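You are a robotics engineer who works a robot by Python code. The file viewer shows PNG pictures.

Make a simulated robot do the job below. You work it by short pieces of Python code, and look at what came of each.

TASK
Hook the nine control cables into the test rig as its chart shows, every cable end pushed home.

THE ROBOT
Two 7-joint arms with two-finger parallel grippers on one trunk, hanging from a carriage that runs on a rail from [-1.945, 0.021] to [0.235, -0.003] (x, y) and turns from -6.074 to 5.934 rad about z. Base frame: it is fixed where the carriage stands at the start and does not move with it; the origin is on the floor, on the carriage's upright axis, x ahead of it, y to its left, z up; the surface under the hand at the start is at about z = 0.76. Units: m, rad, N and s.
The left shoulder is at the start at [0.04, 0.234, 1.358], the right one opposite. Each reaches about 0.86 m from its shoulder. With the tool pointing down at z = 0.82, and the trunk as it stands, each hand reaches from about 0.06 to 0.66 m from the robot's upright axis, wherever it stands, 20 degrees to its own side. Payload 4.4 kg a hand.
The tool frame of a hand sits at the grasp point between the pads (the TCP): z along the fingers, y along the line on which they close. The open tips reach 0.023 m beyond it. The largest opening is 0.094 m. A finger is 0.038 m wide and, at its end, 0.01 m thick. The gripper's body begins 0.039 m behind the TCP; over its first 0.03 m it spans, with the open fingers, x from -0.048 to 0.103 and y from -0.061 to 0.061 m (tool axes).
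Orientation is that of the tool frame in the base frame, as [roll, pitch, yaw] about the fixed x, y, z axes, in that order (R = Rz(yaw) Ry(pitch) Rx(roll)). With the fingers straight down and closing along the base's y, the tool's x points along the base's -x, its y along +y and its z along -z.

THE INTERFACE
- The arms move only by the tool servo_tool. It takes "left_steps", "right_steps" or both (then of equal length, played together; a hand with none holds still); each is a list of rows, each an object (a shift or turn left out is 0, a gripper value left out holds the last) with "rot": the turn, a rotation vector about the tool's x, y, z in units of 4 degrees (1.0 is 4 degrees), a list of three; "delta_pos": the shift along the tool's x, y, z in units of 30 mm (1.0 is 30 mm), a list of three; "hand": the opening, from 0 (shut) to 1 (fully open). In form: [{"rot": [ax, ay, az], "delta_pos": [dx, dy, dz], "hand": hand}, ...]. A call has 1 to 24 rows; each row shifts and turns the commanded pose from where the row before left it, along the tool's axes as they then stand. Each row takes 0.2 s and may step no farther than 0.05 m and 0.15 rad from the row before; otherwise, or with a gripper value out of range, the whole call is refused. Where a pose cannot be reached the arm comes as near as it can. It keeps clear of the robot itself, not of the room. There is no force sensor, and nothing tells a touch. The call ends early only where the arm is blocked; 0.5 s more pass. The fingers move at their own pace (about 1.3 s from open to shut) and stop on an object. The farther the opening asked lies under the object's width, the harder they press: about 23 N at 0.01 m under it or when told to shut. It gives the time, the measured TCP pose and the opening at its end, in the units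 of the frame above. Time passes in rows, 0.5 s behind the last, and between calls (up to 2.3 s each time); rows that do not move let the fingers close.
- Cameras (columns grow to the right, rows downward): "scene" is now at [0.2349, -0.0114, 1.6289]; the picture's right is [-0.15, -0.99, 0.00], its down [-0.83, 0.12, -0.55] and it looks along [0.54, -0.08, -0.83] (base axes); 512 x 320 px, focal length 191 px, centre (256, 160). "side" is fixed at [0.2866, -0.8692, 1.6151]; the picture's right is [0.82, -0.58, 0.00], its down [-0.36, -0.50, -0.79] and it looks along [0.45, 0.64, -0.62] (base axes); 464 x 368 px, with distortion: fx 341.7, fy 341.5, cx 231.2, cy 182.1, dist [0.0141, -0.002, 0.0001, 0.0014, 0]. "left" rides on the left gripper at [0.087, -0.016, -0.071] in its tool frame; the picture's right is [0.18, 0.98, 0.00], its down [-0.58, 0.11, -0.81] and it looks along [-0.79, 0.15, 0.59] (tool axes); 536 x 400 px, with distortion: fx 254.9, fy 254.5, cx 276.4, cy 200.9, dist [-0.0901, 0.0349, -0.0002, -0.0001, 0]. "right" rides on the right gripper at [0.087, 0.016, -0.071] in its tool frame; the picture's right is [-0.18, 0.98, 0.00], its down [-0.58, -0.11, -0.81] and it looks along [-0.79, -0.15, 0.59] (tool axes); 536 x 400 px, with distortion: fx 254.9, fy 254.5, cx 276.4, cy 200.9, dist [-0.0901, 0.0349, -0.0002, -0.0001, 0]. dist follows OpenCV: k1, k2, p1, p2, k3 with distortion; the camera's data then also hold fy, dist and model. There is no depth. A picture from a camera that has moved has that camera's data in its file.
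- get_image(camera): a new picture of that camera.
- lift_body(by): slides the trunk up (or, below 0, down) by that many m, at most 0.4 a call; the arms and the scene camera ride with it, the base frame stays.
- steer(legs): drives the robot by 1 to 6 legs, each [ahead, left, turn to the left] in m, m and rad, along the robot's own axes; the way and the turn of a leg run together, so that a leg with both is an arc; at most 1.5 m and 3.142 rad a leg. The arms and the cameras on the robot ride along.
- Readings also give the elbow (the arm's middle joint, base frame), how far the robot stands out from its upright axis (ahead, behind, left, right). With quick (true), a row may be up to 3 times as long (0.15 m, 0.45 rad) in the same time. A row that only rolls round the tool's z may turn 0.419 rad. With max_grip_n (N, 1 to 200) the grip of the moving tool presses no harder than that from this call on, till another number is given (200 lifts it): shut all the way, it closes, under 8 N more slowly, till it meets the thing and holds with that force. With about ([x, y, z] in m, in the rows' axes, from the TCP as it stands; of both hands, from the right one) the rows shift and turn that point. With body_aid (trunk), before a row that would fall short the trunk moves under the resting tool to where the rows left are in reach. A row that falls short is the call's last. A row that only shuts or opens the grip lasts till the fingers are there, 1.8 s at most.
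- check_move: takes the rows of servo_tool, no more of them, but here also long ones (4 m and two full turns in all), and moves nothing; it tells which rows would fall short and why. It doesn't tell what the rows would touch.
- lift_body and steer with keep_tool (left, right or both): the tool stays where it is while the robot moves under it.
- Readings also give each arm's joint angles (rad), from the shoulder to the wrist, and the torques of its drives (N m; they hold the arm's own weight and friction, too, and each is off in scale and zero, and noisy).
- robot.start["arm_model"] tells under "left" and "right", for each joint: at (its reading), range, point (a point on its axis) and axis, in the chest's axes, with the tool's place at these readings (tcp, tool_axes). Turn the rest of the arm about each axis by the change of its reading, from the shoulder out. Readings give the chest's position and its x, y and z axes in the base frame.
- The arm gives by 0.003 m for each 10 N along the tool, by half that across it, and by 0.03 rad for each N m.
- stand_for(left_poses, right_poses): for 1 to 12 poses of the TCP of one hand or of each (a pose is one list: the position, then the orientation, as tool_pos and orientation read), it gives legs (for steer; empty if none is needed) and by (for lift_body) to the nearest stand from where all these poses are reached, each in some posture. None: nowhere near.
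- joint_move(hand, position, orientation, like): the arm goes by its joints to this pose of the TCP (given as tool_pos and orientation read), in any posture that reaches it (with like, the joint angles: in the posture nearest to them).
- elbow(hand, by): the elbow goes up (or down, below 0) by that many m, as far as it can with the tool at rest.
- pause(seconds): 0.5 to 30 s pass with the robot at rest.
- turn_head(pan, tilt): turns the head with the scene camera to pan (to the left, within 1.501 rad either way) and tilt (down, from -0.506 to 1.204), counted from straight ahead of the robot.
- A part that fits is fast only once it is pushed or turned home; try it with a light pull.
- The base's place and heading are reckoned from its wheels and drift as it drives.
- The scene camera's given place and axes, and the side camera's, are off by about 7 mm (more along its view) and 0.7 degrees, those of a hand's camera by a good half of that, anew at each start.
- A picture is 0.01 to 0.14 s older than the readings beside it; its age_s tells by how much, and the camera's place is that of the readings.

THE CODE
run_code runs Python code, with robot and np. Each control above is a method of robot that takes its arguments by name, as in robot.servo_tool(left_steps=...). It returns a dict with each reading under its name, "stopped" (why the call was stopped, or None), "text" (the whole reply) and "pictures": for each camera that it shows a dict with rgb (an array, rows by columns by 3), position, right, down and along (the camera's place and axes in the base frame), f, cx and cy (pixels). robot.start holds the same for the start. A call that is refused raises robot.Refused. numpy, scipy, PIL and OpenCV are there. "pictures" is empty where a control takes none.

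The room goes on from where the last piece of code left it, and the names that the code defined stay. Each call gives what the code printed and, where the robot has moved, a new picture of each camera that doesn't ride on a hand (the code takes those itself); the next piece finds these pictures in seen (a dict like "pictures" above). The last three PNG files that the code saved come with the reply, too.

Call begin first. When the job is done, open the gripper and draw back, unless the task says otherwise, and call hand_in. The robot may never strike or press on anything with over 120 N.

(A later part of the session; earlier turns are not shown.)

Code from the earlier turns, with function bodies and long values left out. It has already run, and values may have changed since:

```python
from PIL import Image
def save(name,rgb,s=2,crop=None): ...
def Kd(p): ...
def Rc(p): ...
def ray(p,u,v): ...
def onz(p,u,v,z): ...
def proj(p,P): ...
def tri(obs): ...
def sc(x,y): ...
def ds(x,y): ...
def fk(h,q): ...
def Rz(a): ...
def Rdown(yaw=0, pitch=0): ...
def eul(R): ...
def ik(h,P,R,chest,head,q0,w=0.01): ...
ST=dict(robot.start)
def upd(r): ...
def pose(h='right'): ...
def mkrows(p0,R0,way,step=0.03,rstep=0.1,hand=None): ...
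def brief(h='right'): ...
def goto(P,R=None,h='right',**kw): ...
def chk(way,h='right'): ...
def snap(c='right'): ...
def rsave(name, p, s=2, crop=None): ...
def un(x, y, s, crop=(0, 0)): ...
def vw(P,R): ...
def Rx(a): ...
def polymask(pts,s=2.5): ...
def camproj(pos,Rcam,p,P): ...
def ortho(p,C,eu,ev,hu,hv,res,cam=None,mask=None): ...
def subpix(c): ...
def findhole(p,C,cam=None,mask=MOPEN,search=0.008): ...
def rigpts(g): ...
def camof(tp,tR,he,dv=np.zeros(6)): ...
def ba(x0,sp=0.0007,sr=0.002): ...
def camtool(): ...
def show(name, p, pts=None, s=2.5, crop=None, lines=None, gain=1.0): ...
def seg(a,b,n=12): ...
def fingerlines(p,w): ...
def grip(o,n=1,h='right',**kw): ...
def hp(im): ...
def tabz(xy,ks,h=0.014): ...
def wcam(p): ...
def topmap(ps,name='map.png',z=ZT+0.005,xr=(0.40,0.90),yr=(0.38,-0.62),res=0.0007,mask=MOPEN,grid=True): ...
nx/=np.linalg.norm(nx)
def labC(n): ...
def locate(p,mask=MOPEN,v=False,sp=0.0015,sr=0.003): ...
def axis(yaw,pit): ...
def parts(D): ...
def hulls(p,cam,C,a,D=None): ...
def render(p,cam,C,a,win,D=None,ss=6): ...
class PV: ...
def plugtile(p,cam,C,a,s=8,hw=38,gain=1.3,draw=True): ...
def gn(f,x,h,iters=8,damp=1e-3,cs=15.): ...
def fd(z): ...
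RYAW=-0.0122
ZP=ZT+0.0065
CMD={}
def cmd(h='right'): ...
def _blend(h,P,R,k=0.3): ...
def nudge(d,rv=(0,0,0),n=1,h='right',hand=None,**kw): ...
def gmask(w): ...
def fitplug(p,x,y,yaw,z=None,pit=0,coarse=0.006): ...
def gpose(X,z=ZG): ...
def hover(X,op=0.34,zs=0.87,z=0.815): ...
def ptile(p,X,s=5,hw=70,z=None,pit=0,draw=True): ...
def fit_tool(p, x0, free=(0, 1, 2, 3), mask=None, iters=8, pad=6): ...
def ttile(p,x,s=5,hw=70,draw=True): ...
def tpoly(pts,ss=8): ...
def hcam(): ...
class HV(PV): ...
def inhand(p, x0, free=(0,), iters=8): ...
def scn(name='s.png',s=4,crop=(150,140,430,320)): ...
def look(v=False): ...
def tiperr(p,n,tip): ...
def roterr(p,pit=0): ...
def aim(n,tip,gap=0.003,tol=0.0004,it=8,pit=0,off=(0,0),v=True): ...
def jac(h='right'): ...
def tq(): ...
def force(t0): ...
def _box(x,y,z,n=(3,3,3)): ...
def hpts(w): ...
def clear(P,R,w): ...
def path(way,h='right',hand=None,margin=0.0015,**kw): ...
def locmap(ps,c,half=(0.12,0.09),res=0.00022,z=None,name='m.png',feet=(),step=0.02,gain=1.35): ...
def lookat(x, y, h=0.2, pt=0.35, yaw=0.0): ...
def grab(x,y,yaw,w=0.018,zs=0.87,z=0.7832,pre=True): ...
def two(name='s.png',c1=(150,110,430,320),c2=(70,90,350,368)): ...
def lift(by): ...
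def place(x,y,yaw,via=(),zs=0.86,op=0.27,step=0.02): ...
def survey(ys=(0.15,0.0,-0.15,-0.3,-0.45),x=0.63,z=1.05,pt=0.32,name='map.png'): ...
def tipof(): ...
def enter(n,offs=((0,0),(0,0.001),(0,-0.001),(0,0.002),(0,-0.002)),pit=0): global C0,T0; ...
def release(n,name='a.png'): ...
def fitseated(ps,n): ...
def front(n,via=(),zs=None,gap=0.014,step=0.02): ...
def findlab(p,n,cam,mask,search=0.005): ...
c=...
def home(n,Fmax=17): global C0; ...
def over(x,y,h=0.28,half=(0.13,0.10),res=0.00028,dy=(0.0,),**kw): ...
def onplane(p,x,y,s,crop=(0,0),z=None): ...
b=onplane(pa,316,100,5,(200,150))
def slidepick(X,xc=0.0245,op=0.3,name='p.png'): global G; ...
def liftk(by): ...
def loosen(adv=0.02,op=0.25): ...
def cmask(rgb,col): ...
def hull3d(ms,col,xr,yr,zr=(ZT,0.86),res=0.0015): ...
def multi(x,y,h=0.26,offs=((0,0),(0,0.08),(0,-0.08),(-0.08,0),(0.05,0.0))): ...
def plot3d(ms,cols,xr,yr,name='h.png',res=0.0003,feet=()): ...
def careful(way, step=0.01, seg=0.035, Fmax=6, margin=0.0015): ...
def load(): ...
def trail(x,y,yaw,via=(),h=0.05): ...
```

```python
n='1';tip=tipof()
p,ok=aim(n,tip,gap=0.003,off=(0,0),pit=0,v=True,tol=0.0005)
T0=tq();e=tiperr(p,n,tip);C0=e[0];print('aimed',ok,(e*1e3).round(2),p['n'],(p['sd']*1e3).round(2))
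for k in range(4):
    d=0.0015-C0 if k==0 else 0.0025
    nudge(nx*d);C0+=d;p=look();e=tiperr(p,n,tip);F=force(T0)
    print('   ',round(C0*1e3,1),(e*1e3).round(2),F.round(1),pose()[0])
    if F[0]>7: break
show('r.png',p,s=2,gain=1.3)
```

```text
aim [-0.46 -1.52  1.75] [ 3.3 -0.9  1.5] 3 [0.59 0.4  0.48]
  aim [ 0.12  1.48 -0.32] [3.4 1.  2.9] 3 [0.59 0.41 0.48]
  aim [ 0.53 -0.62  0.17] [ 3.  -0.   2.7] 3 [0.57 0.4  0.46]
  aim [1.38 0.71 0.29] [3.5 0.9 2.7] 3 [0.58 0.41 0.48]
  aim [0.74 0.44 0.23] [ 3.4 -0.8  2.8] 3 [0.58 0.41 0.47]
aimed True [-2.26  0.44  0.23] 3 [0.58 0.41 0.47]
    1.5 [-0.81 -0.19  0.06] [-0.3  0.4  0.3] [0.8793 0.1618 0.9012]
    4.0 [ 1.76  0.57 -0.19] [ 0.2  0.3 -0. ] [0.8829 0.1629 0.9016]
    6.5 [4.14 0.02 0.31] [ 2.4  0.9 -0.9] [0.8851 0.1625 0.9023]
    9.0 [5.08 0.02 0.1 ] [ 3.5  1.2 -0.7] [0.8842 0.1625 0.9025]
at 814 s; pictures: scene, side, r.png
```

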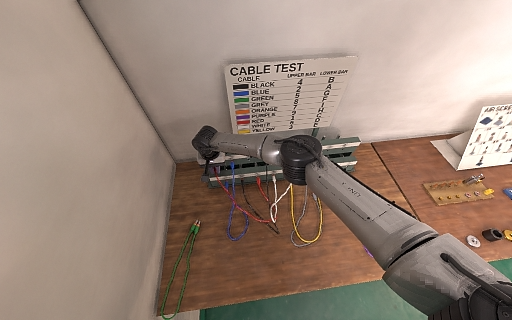

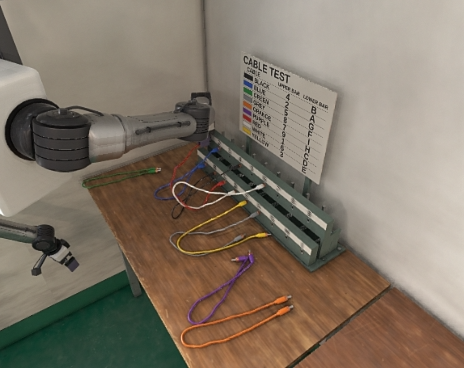

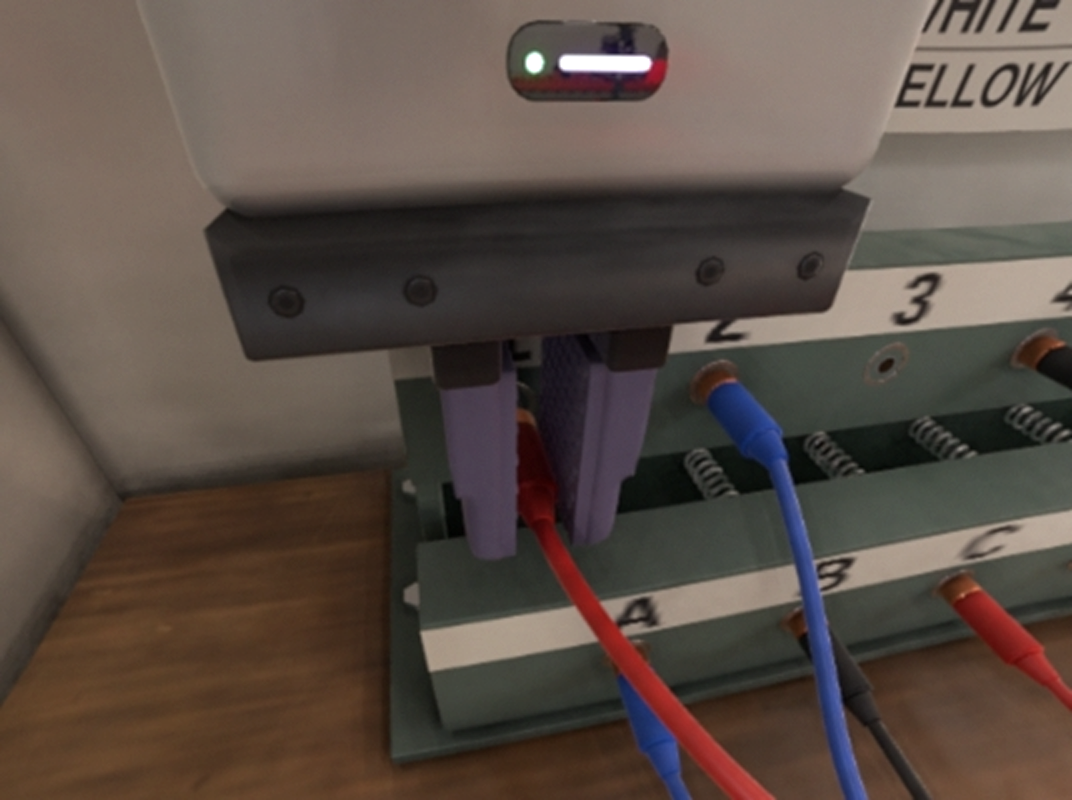

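```python
if home('1'): release('1')
```

```text
push 12:8.7/6N 15:10.4/9N 16:10.8/11N 18:10.7/12N 20:13.6/9N 21:14.3/10N 23:14.1/15N 24:14.2/17N 26:14.9/21N end [14.92  0.17 -0.75]
relaxed [14.71  0.26 -0.6 ] [-1.8 -0.6  0.2]
seated 1 [-0.45  0.    0.  ] [-0.014 -0.016] 9.2 [2, 4, 7]
at 825 s; pictures: scene, side, a.png
```

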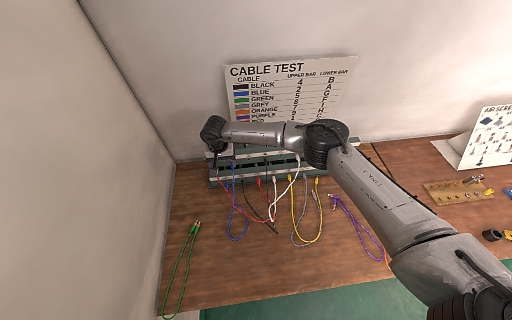

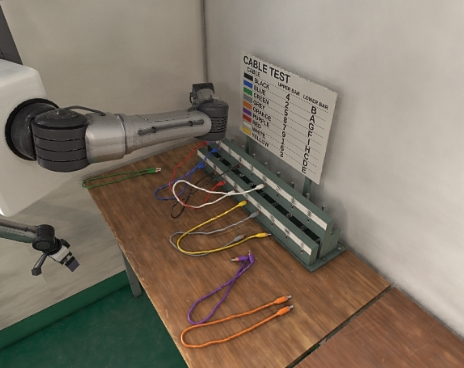

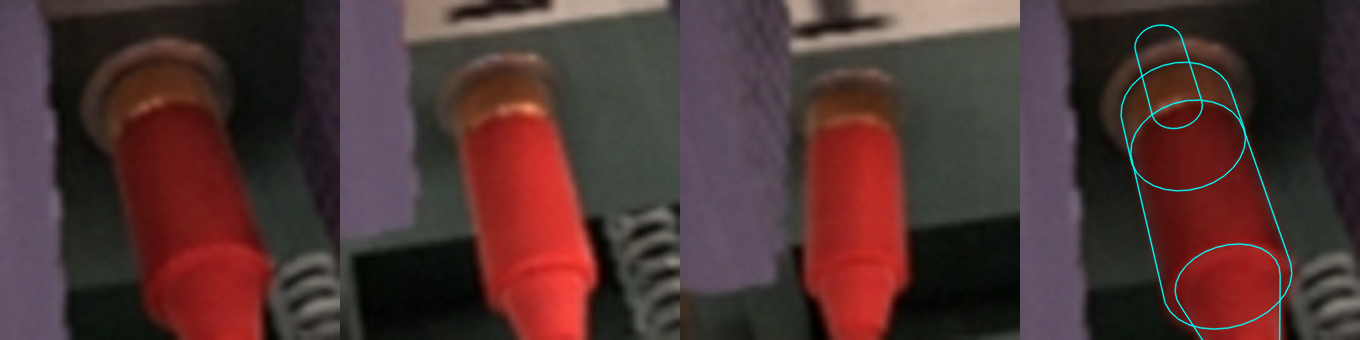

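```python
P,_=cmd();path([((P[0]-0.05,P[1],0.99),None),((0.72,-0.1,1.02),Rdown(0,0.2))],step=0.035)
ms=multi(0.72,-0.25,h=0.27,offs=((0,0),(0,0.08),(0,-0.08),(-0.08,0)))
locmap(ms,(0.71,-0.25),(0.17,0.17),res=0.00033,z=ZP)
V=plot3d(ms,['yellow','grey','purple'],(0.52,0.87),(-0.42,-0.08),res=0.0004)
```

```text
at 833 s; pictures: scene, side, m.png, h.png
```

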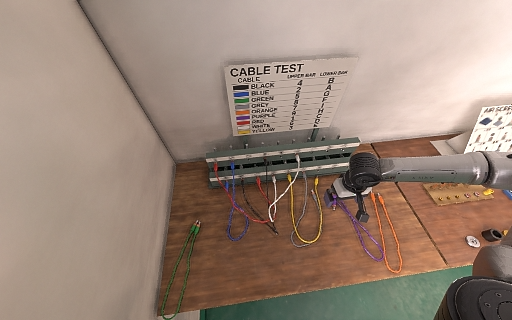

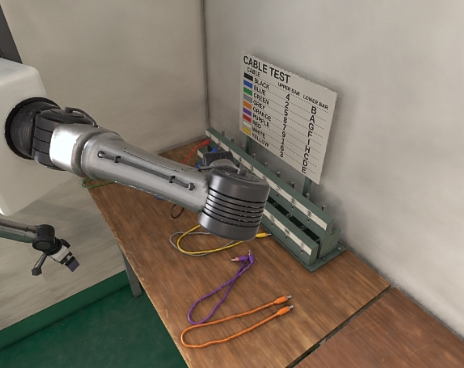

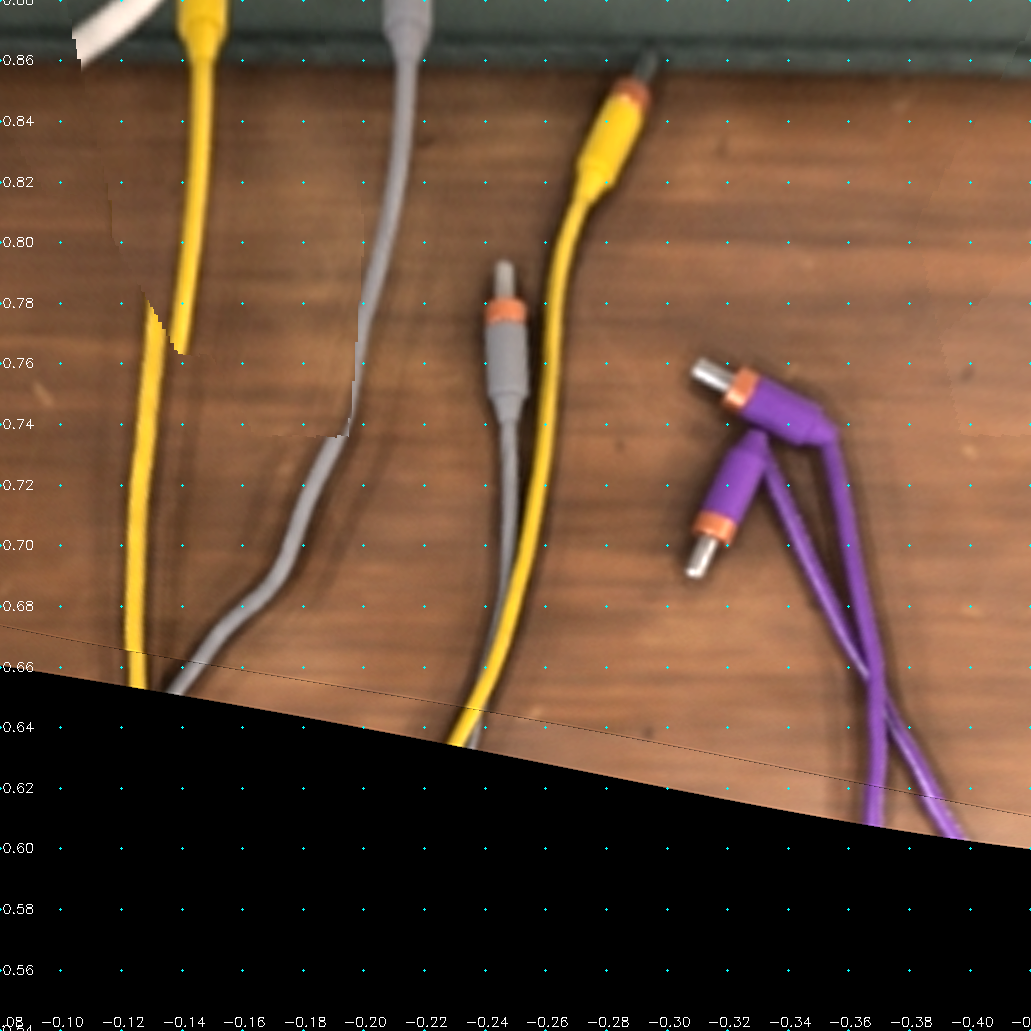

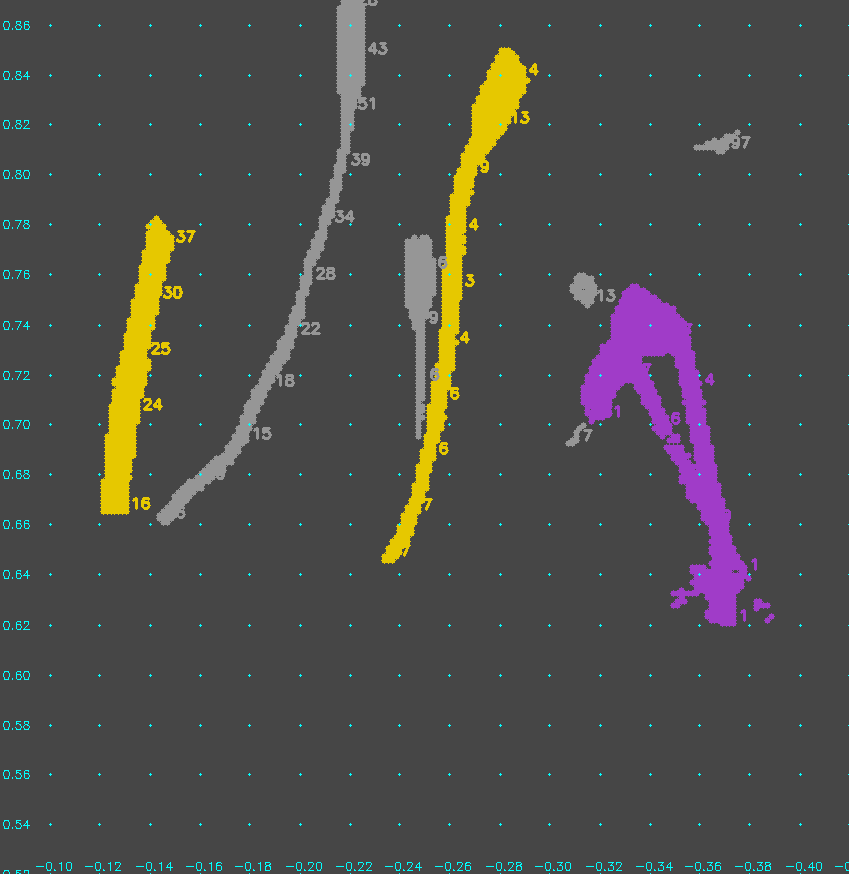

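```python
path([((0.79,-0.275,0.93),Rdown(0)),((0.812,-0.2755,0.88),None)],hand=0.36,step=0.03)
path([((0.815,-0.2755,0.815),None)],step=0.015)
p=look(True)
locmap([p],(0.81,-0.275),(0.07,0.06),res=0.00015,z=ZP,feet=[(0.815+p['dv'][0],-0.2755+p['dv'][1],0,0.034)],step=0.01)
show('r.png',p,s=2,gain=1.3);print(clear(np.array([0.815,-0.2755,0.7835]),Rdown(0),0.034))
```

```text
loc LE LI I rms 0.04 dv [-0.9  0.4 -0.   0.6 -0.8 -0.1] sd [0.16 0.43 0.16]
{'lo': np.float64(0.003202649790306522), 'up': np.float64(0.04820264979030652), 'tab': np.float64(0.002499999999999945), 'wall': np.float64(0.6095), 'chart': np.float64(0.11199999999999999)}
at 836 s; pictures: scene, side, m.png, r.png
```

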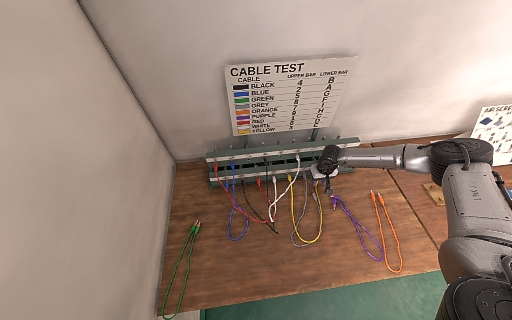

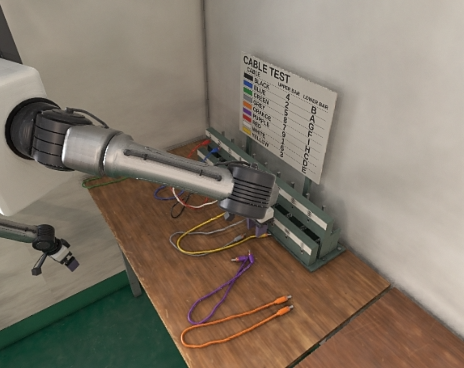

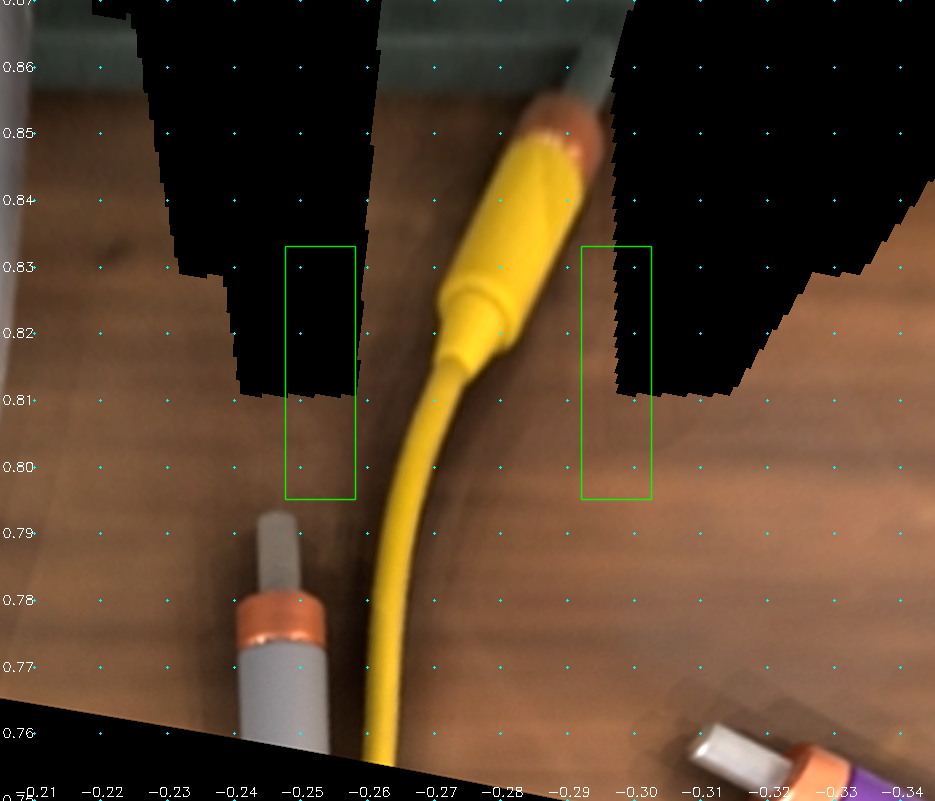

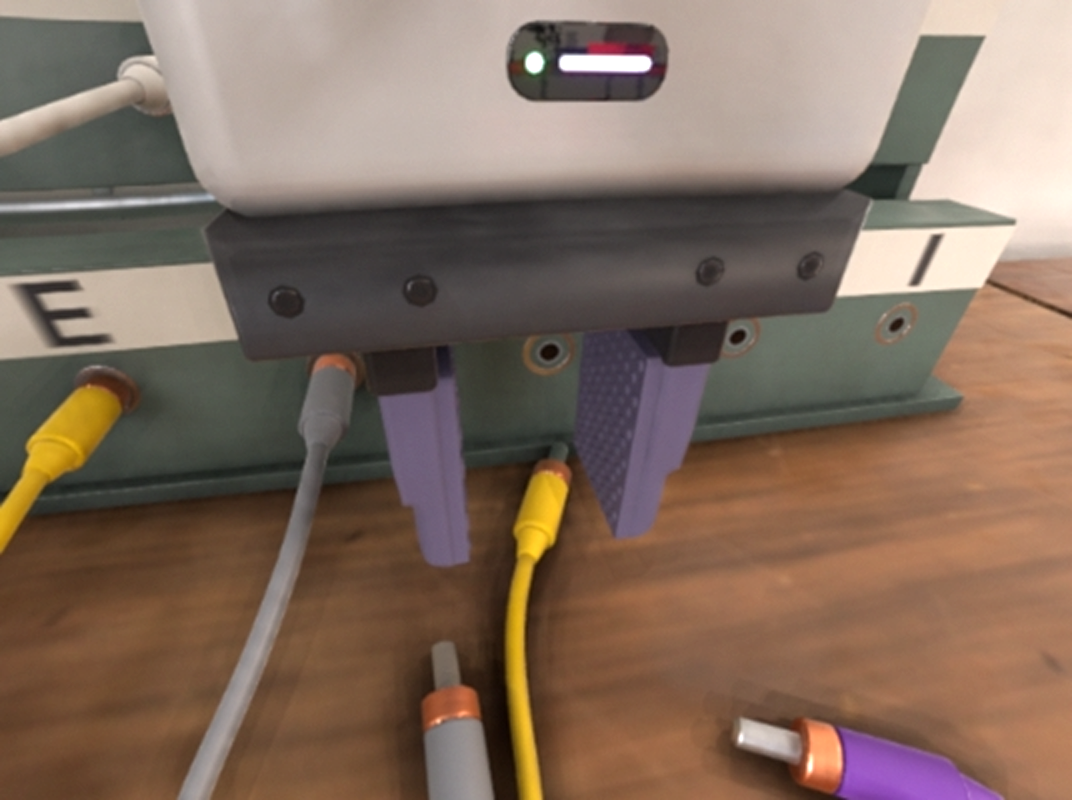

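```python
path([((0.8145,-0.2775,0.80),None),((0.8145,-0.2775,0.7838),None)],step=0.006,margin=-0.002)
print(grip(0,2));p=look();a=show(None,p,s=4,crop=(190,150,370,320),gain=1.5)
path([((0.808,-0.279,0.788),None),((0.79,-0.284,0.805),None),((0.755,-0.286,0.805),None),((0.785,-0.288,0.803),None),((0.788,-0.288,0.7845),None)],step=0.008,margin=-0.002)
p=look();b=show(None,p,s=4,crop=(190,150,370,320),gain=1.5);print(ST['right_grip_width'])
Image.fromarray(np.hstack([a,b])).save('r.png')
```

```text
0.0141
SHORT t: 843.7
left_tool_pos: [0.2594, 0.2439, 0.5174]
left_orientation: [-3.139, 0.199, -2.735]
left_grip_width: 0.094
left_joint angles: [-0.436, 0.312, -0.531, 1.354, -0.14, -0.661, 0.707]
left_joint torques: [-1.31, 3.43, 1.15, 6.03, 0.02, 0.05, -0.13]
left_elbow: [0.014, 0.2686, 0.9195]
right_tool_pos: [0.7882, -0.2868, 0.7952]
right_orientation: [-3.138, 0.003, 3.139]
right_grip_width: 0.0117
right_joint angles: [0.977, 1.22, -1.712, 1.607, -1.859, 0.89, -2.22]
right_joint torques: [5.98, 6.46, 1.85, -4.57, -1.4, -0.77, 0.06]
right_elbow: [0.6124, -0.46, 1.172]
right joints allow a turn about the tool's z of: [5.236, -0.698]
trunk travel left (down, up): [-0.395, 0.375]
robot x, y, heading: [0.2262, -0.0071, 0.408]
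stands out: [0.457, 0.173, 0.412, 0.643]
chest position: [0.2283, -0.0028, 1.2602]
chest axes: [[0.9166, 0.3997, 0.0001], [-0.3997, 0.9166, -0.0006], [-0.0003, 0.0005, 1.0]]
head pan, tilt: [-0.55, 0.951]
Traceback (most recent call last):
  File "code111", line 3, in <module>
    path([((0.808,-0.279,0.788),None),((0.79,-0.284,0.805),None),((0.755,-0.286,0.805),None),((0.785,-0.288,0.803),None),((0.788,-0.288,0.7845),None)],step=0.008,margin=-0.002)
    ~~~~^^^^^^^^^^^^^^^^^^^^^^^^^^^^^^^^^^^^^^^^^^^^^^^^^^^^^^^^^^^^^^^^^^^^^^^^^^^^^^^^^^^^^^^^^^^^^^^^^^^^^^^^^^^^^^^^^^^^^^^^^^^^^^^^^^^^^^^^^^^^^^^^^^^^^^^^^^^^^^^^^^^^^^^^
  File "code38", line 22, in path
    return _path0(way,h,hand=hand,**kw)
  File "code25", line 19, in path
    if np.linalg.norm(pose(h)[0]-way[-1][0])>0.008: print('SHORT',r['text']);raise Exception('short')
                                                                             ^^^^^^^^^^^^^^^^^^^^^^^^
Exception: short
at 844 s; pictures: scene, side
```

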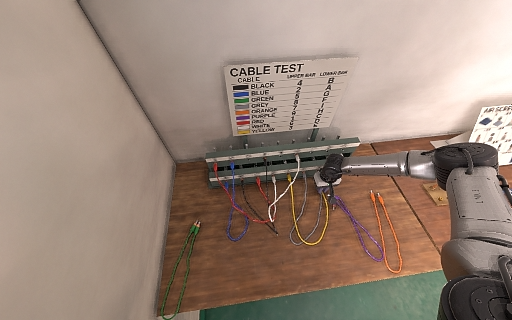

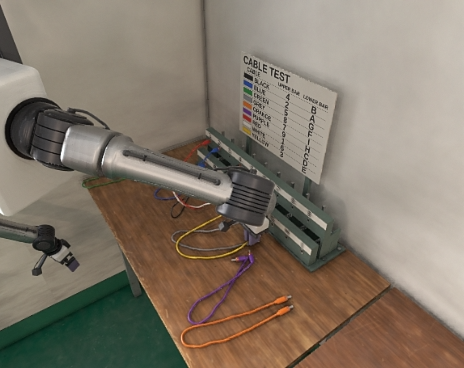

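```python
p=look();b=show(None,p,s=4,crop=(190,150,370,320),gain=1.5)
print(cmd()[0])
path([((0.788,-0.288,0.815),None)],step=0.012,margin=-0.002)
p=look();c=show(None,p,s=4,crop=(190,150,370,320),gain=1.5);print(brief())
Image.fromarray(np.hstack([a,b,c])).save('r.png');show('r2.png',p,s=2,gain=1.3);two('s.png',(230,130,400,280),(150,160,330,300))
```

```text
[ 0.7882 -0.2868  0.7952]
SHORT t: 844.6
left_tool_pos: [0.2588, 0.246, 0.5207]
left_orientation: [-3.141, 0.199, -2.735]
left_grip_width: 0.094
left_joint angles: [-0.44, 0.314, -0.529, 1.361, -0.138, -0.667, 0.707]
left_joint torques: [-0.86, 2.54, 0.97, 5.43, -0.04, 0.23, -0.11]
left_elbow: [0.01, 0.2708, 0.9215]
right_tool_pos: [0.7893, -0.2885, 0.8049]
right_orientation: [3.142, 0.002, -3.139]
right_grip_width: 0.0117
right_joint angles: [0.986, 1.243, -1.703, 1.63, -1.852, 0.906, -2.234]
right_joint torques: [14.02, 9.11, 6.76, 0.14, 0.0, 0.14, 0.05]
right_elbow: [0.6101, -0.4686, 1.173]
right joints allow a turn about the tool's z of: [5.236, -0.698]
trunk travel left (down, up): [-0.395, 0.375]
robot x, y, heading: [0.2264, -0.0071, 0.408]
stands out: [0.455, 0.174, 0.414, 0.646]
chest position: [0.2286, -0.0026, 1.2613]
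chest axes: [[0.9166, 0.3998, 0.0001], [-0.3998, 0.9166, 0.0], [-0.0001, -0.0001, 1.0]]
head pan, tilt: [-0.55, 0.951]
Traceback (most recent call last):
  File "code112", line 3, in <module>
    path([((0.788,-0.288,0.815),None)],step=0.012,margin=-0.002)
    ~~~~^^^^^^^^^^^^^^^^^^^^^^^^^^^^^^^^^^^^^^^^^^^^^^^^^^^^^^^^
  File "code38", line 22, in path
    return _path0(way,h,hand=hand,**kw)
  File "code25", line 19, in path
    if np.linalg.norm(pose(h)[0]-way[-1][0])>0.008: print('SHORT',r['text']);raise Exception('short')
                                                                             ^^^^^^^^^^^^^^^^^^^^^^^^
Exception: short
at 845 s; pictures: scene, side
```

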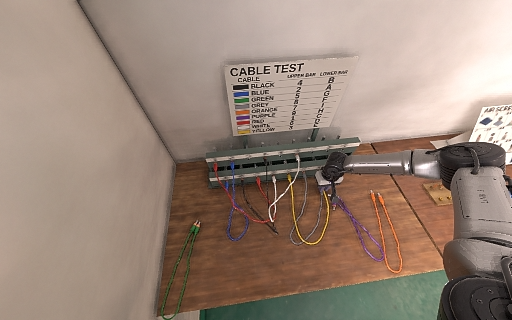

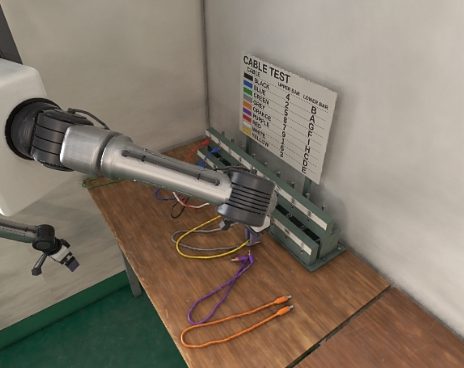

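```python
CMD.clear();print(cmd()[0])
p=look();c=show(None,p,s=4,crop=(190,150,370,320),gain=1.5);print(brief())
Image.fromarray(np.hstack([a,b,c])).save('r.png');show('r2.png',p,s=2,gain=1.3);two('s.png',(230,130,400,280),(150,160,330,300))
```

```text
[ 0.7893 -0.2885  0.8049]
t=844.6 right p=[ 0.7893 -0.2885  0.8049] e=[ 3.142  0.002 -3.139] w=0.0117 q=[ 0.99  1.24 -1.7   1.63 -1.85  0.91 -2.23] el=[ 0.61  -0.469  1.173] out=[0.455, 0.174, 0.414, 0.646] cz=1.2613 stop=None
at 845 s; pictures: r2.png, s.png
```

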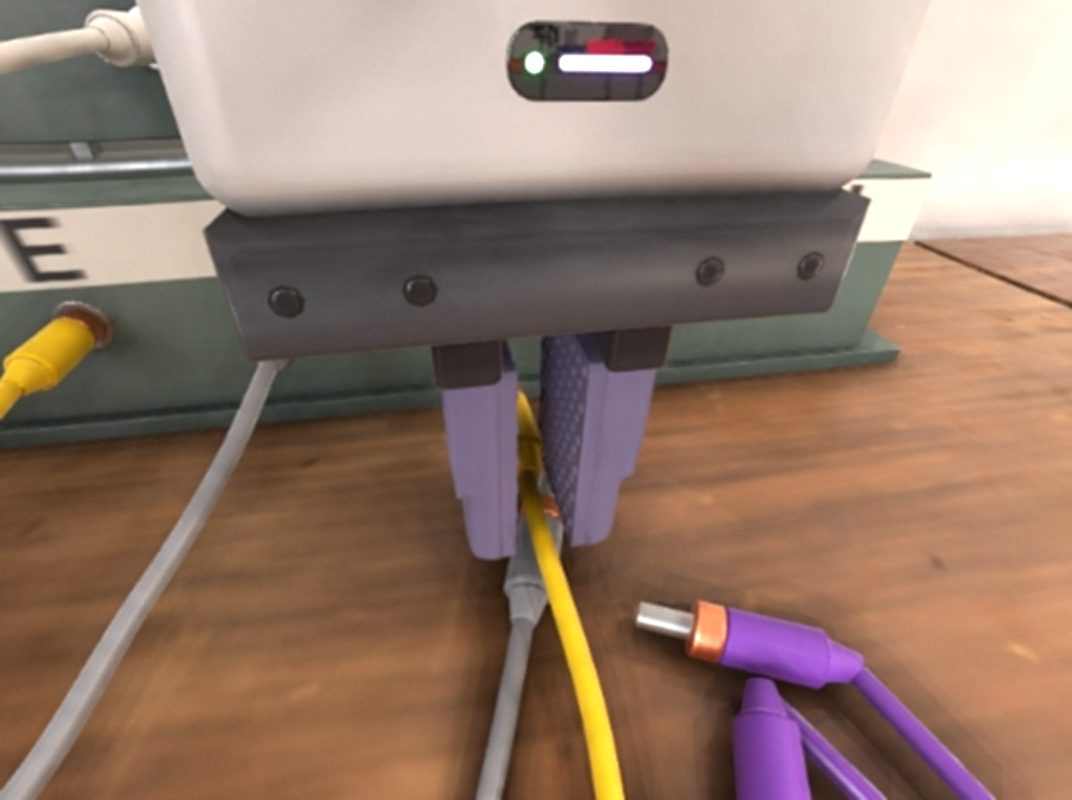

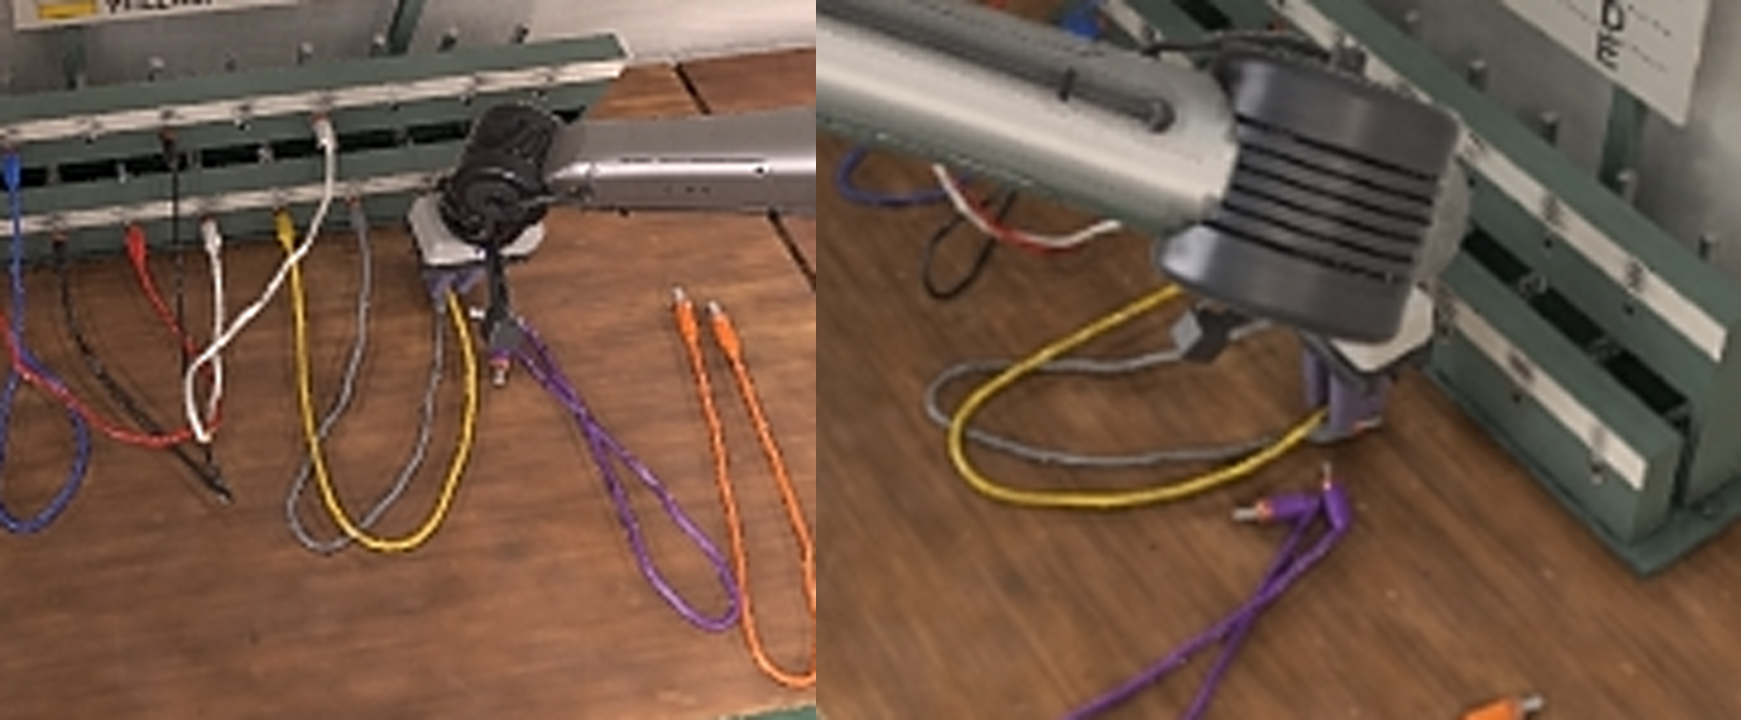

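```python
path([((0.785,-0.285,0.825),Rdown(0)),((0.755,-0.245,0.825),None),((0.765,-0.243,0.812),None)],step=0.012)
p=look(True)
locmap([p],(0.77,-0.245),(0.08,0.07),res=0.00018,z=ZP,feet=[(0.765,-0.243,0,0.03)],step=0.01)
show('r.png',p,s=2,gain=1.3);print(brief())
```

```text
loc LD LI I rms 0.04 dv [ 0.1  0.1 -0.9  0.2 -0.4  0.3] sd [0.16 0.62 0.3 ]
t=846.7 right p=[ 0.7634 -0.2427  0.8116] e=[-3.14  -0.001  3.136] w=0.0117 q=[ 1.05  1.21 -1.76  1.76 -1.94  0.95 -2.04] el=[ 0.617 -0.459  1.172] out=[0.452, 0.176, 0.416, 0.646] cz=1.2565 stop=None
at 847 s; pictures: scene, side, m.png, r.png
```

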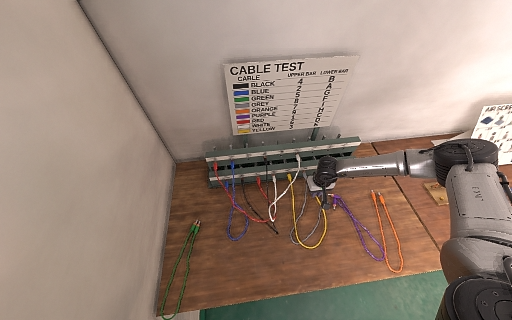

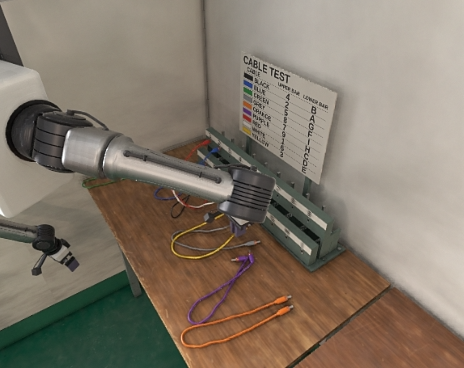

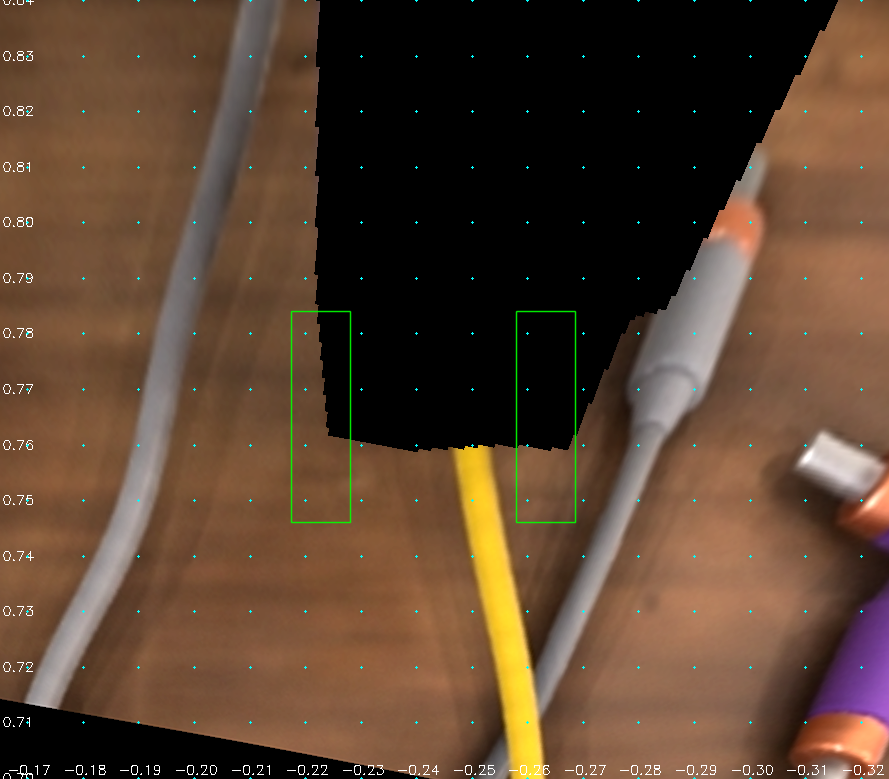

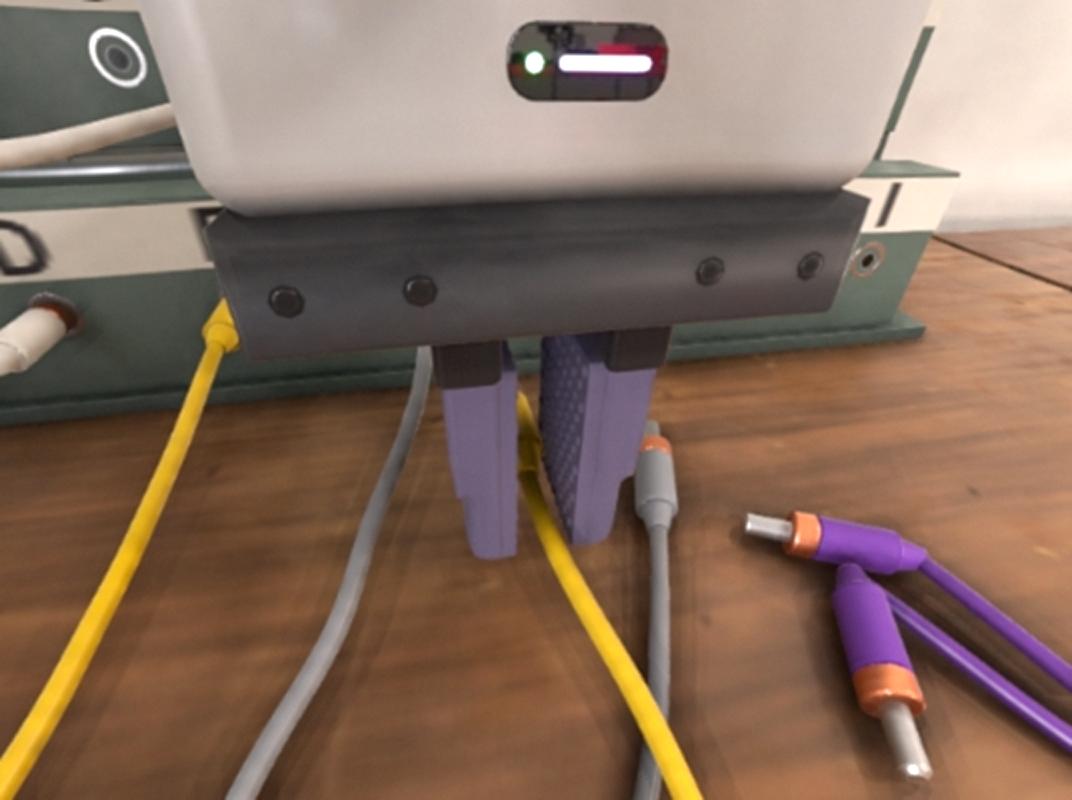

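```python
def fz(T): return force(T)[2]
path([((0.767,-0.243,0.799),None)],step=0.007,margin=-0.002);Tz=tq()
for z in (0.793,0.788,0.7845):
    path([((0.767,-0.243,z),None)],step=0.006,margin=-0.002);F=force(Tz);print(z,pose()[0],F.round(1))
    if abs(F[2])>8: raise Exception('touch')
grip(0.25,2);pa=look();show('b.png',pa,s=4,crop=(190,150,370,320),gain=1.5)
```

```text
0.793 [ 0.7671 -0.2416  0.7917] [-0.7 -0.5  1.3]
0.788 [ 0.7672 -0.2425  0.7875] [-1.  -0.1  0.9]
0.7845 [ 0.7651 -0.2437  0.7846] [-0.8  0.1  1.1]
at 851 s; pictures: scene, side, b.png
```

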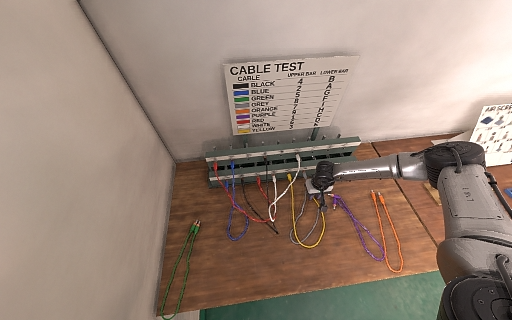

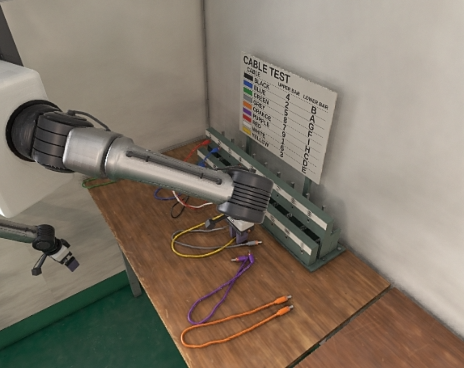

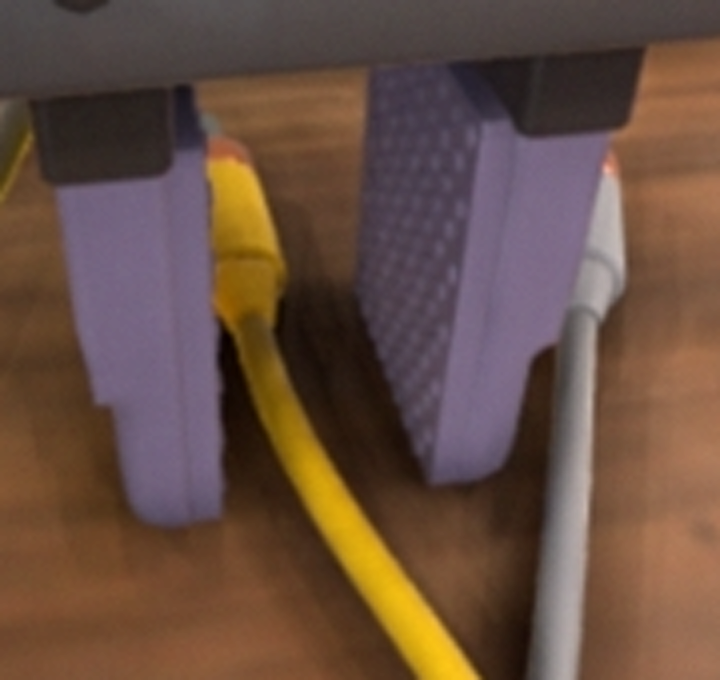

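```python
rl=onplane(pa,255,322,4,(190,150));print(rl)
X,s=fitplug(pa,*(rl+axis(0.05,0)*0.037)[:2],0.05,coarse=0.003);print(X,s)
G=slidepick(X,op=0.32)
```

```text
[ 0.7744 -0.2389  0.7681]
[ 0.8132 -0.2388 -0.0015] 5.944593915306021
slide [ 0.8139 -0.2327 -0.0201] 11.9
slide [ 0.8181 -0.2275 -0.0881] 10.5
slide [ 0.8209 -0.2273 -0.1011] 10.9
open fit [ 32.05   0.32 -21.43  -9.22   0.  ] 10.7 zr -15.9 w 0.0118 held x 39.88 5.0
at 856 s; pictures: scene, side, p.png
```

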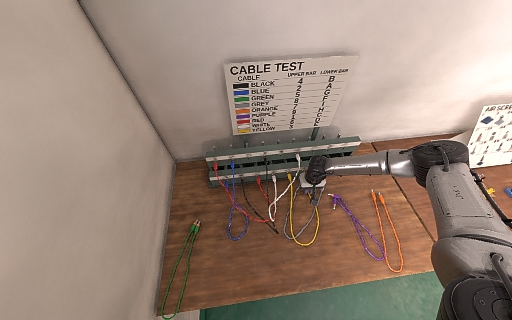

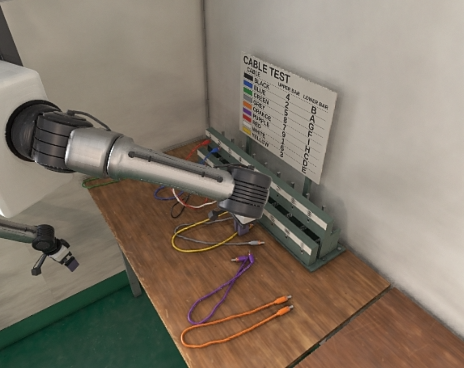

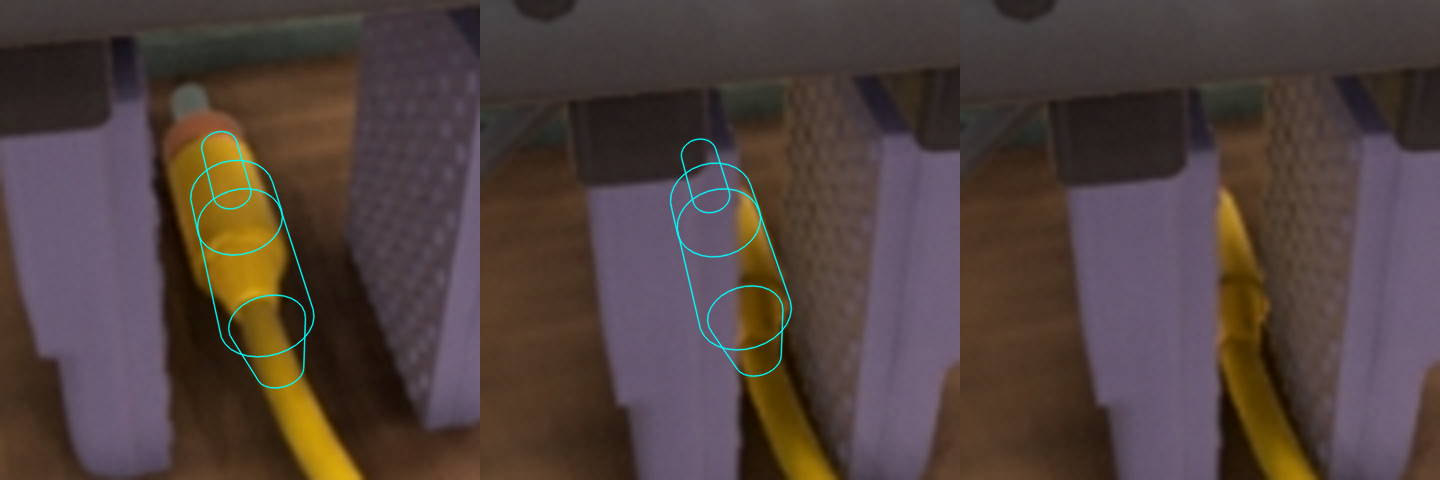

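```python
P,R=cmd();print(P)
path([((P[0]-0.01,P[1],0.80),Rdown(0)),((0.71,-0.222,0.81),None),((0.725,-0.222,0.81),None)],step=0.012,margin=-0.002)
p=look(True)
locmap([p],(0.75,-0.225),(0.08,0.07),res=0.00018,z=ZP,feet=[(0.735,-0.222,0,0.02)],step=0.01)
two('s.png',(230,130,400,280),(150,160,330,300))
```

```text
[ 0.7937 -0.2263  0.7843]
loc LD rms 0.0 dv [-0.4  0.9  0.  -0.1 -0.   0.7] sd [1.38 0.86 0.63]
at 858 s; pictures: scene, side, m.png, s.png
```

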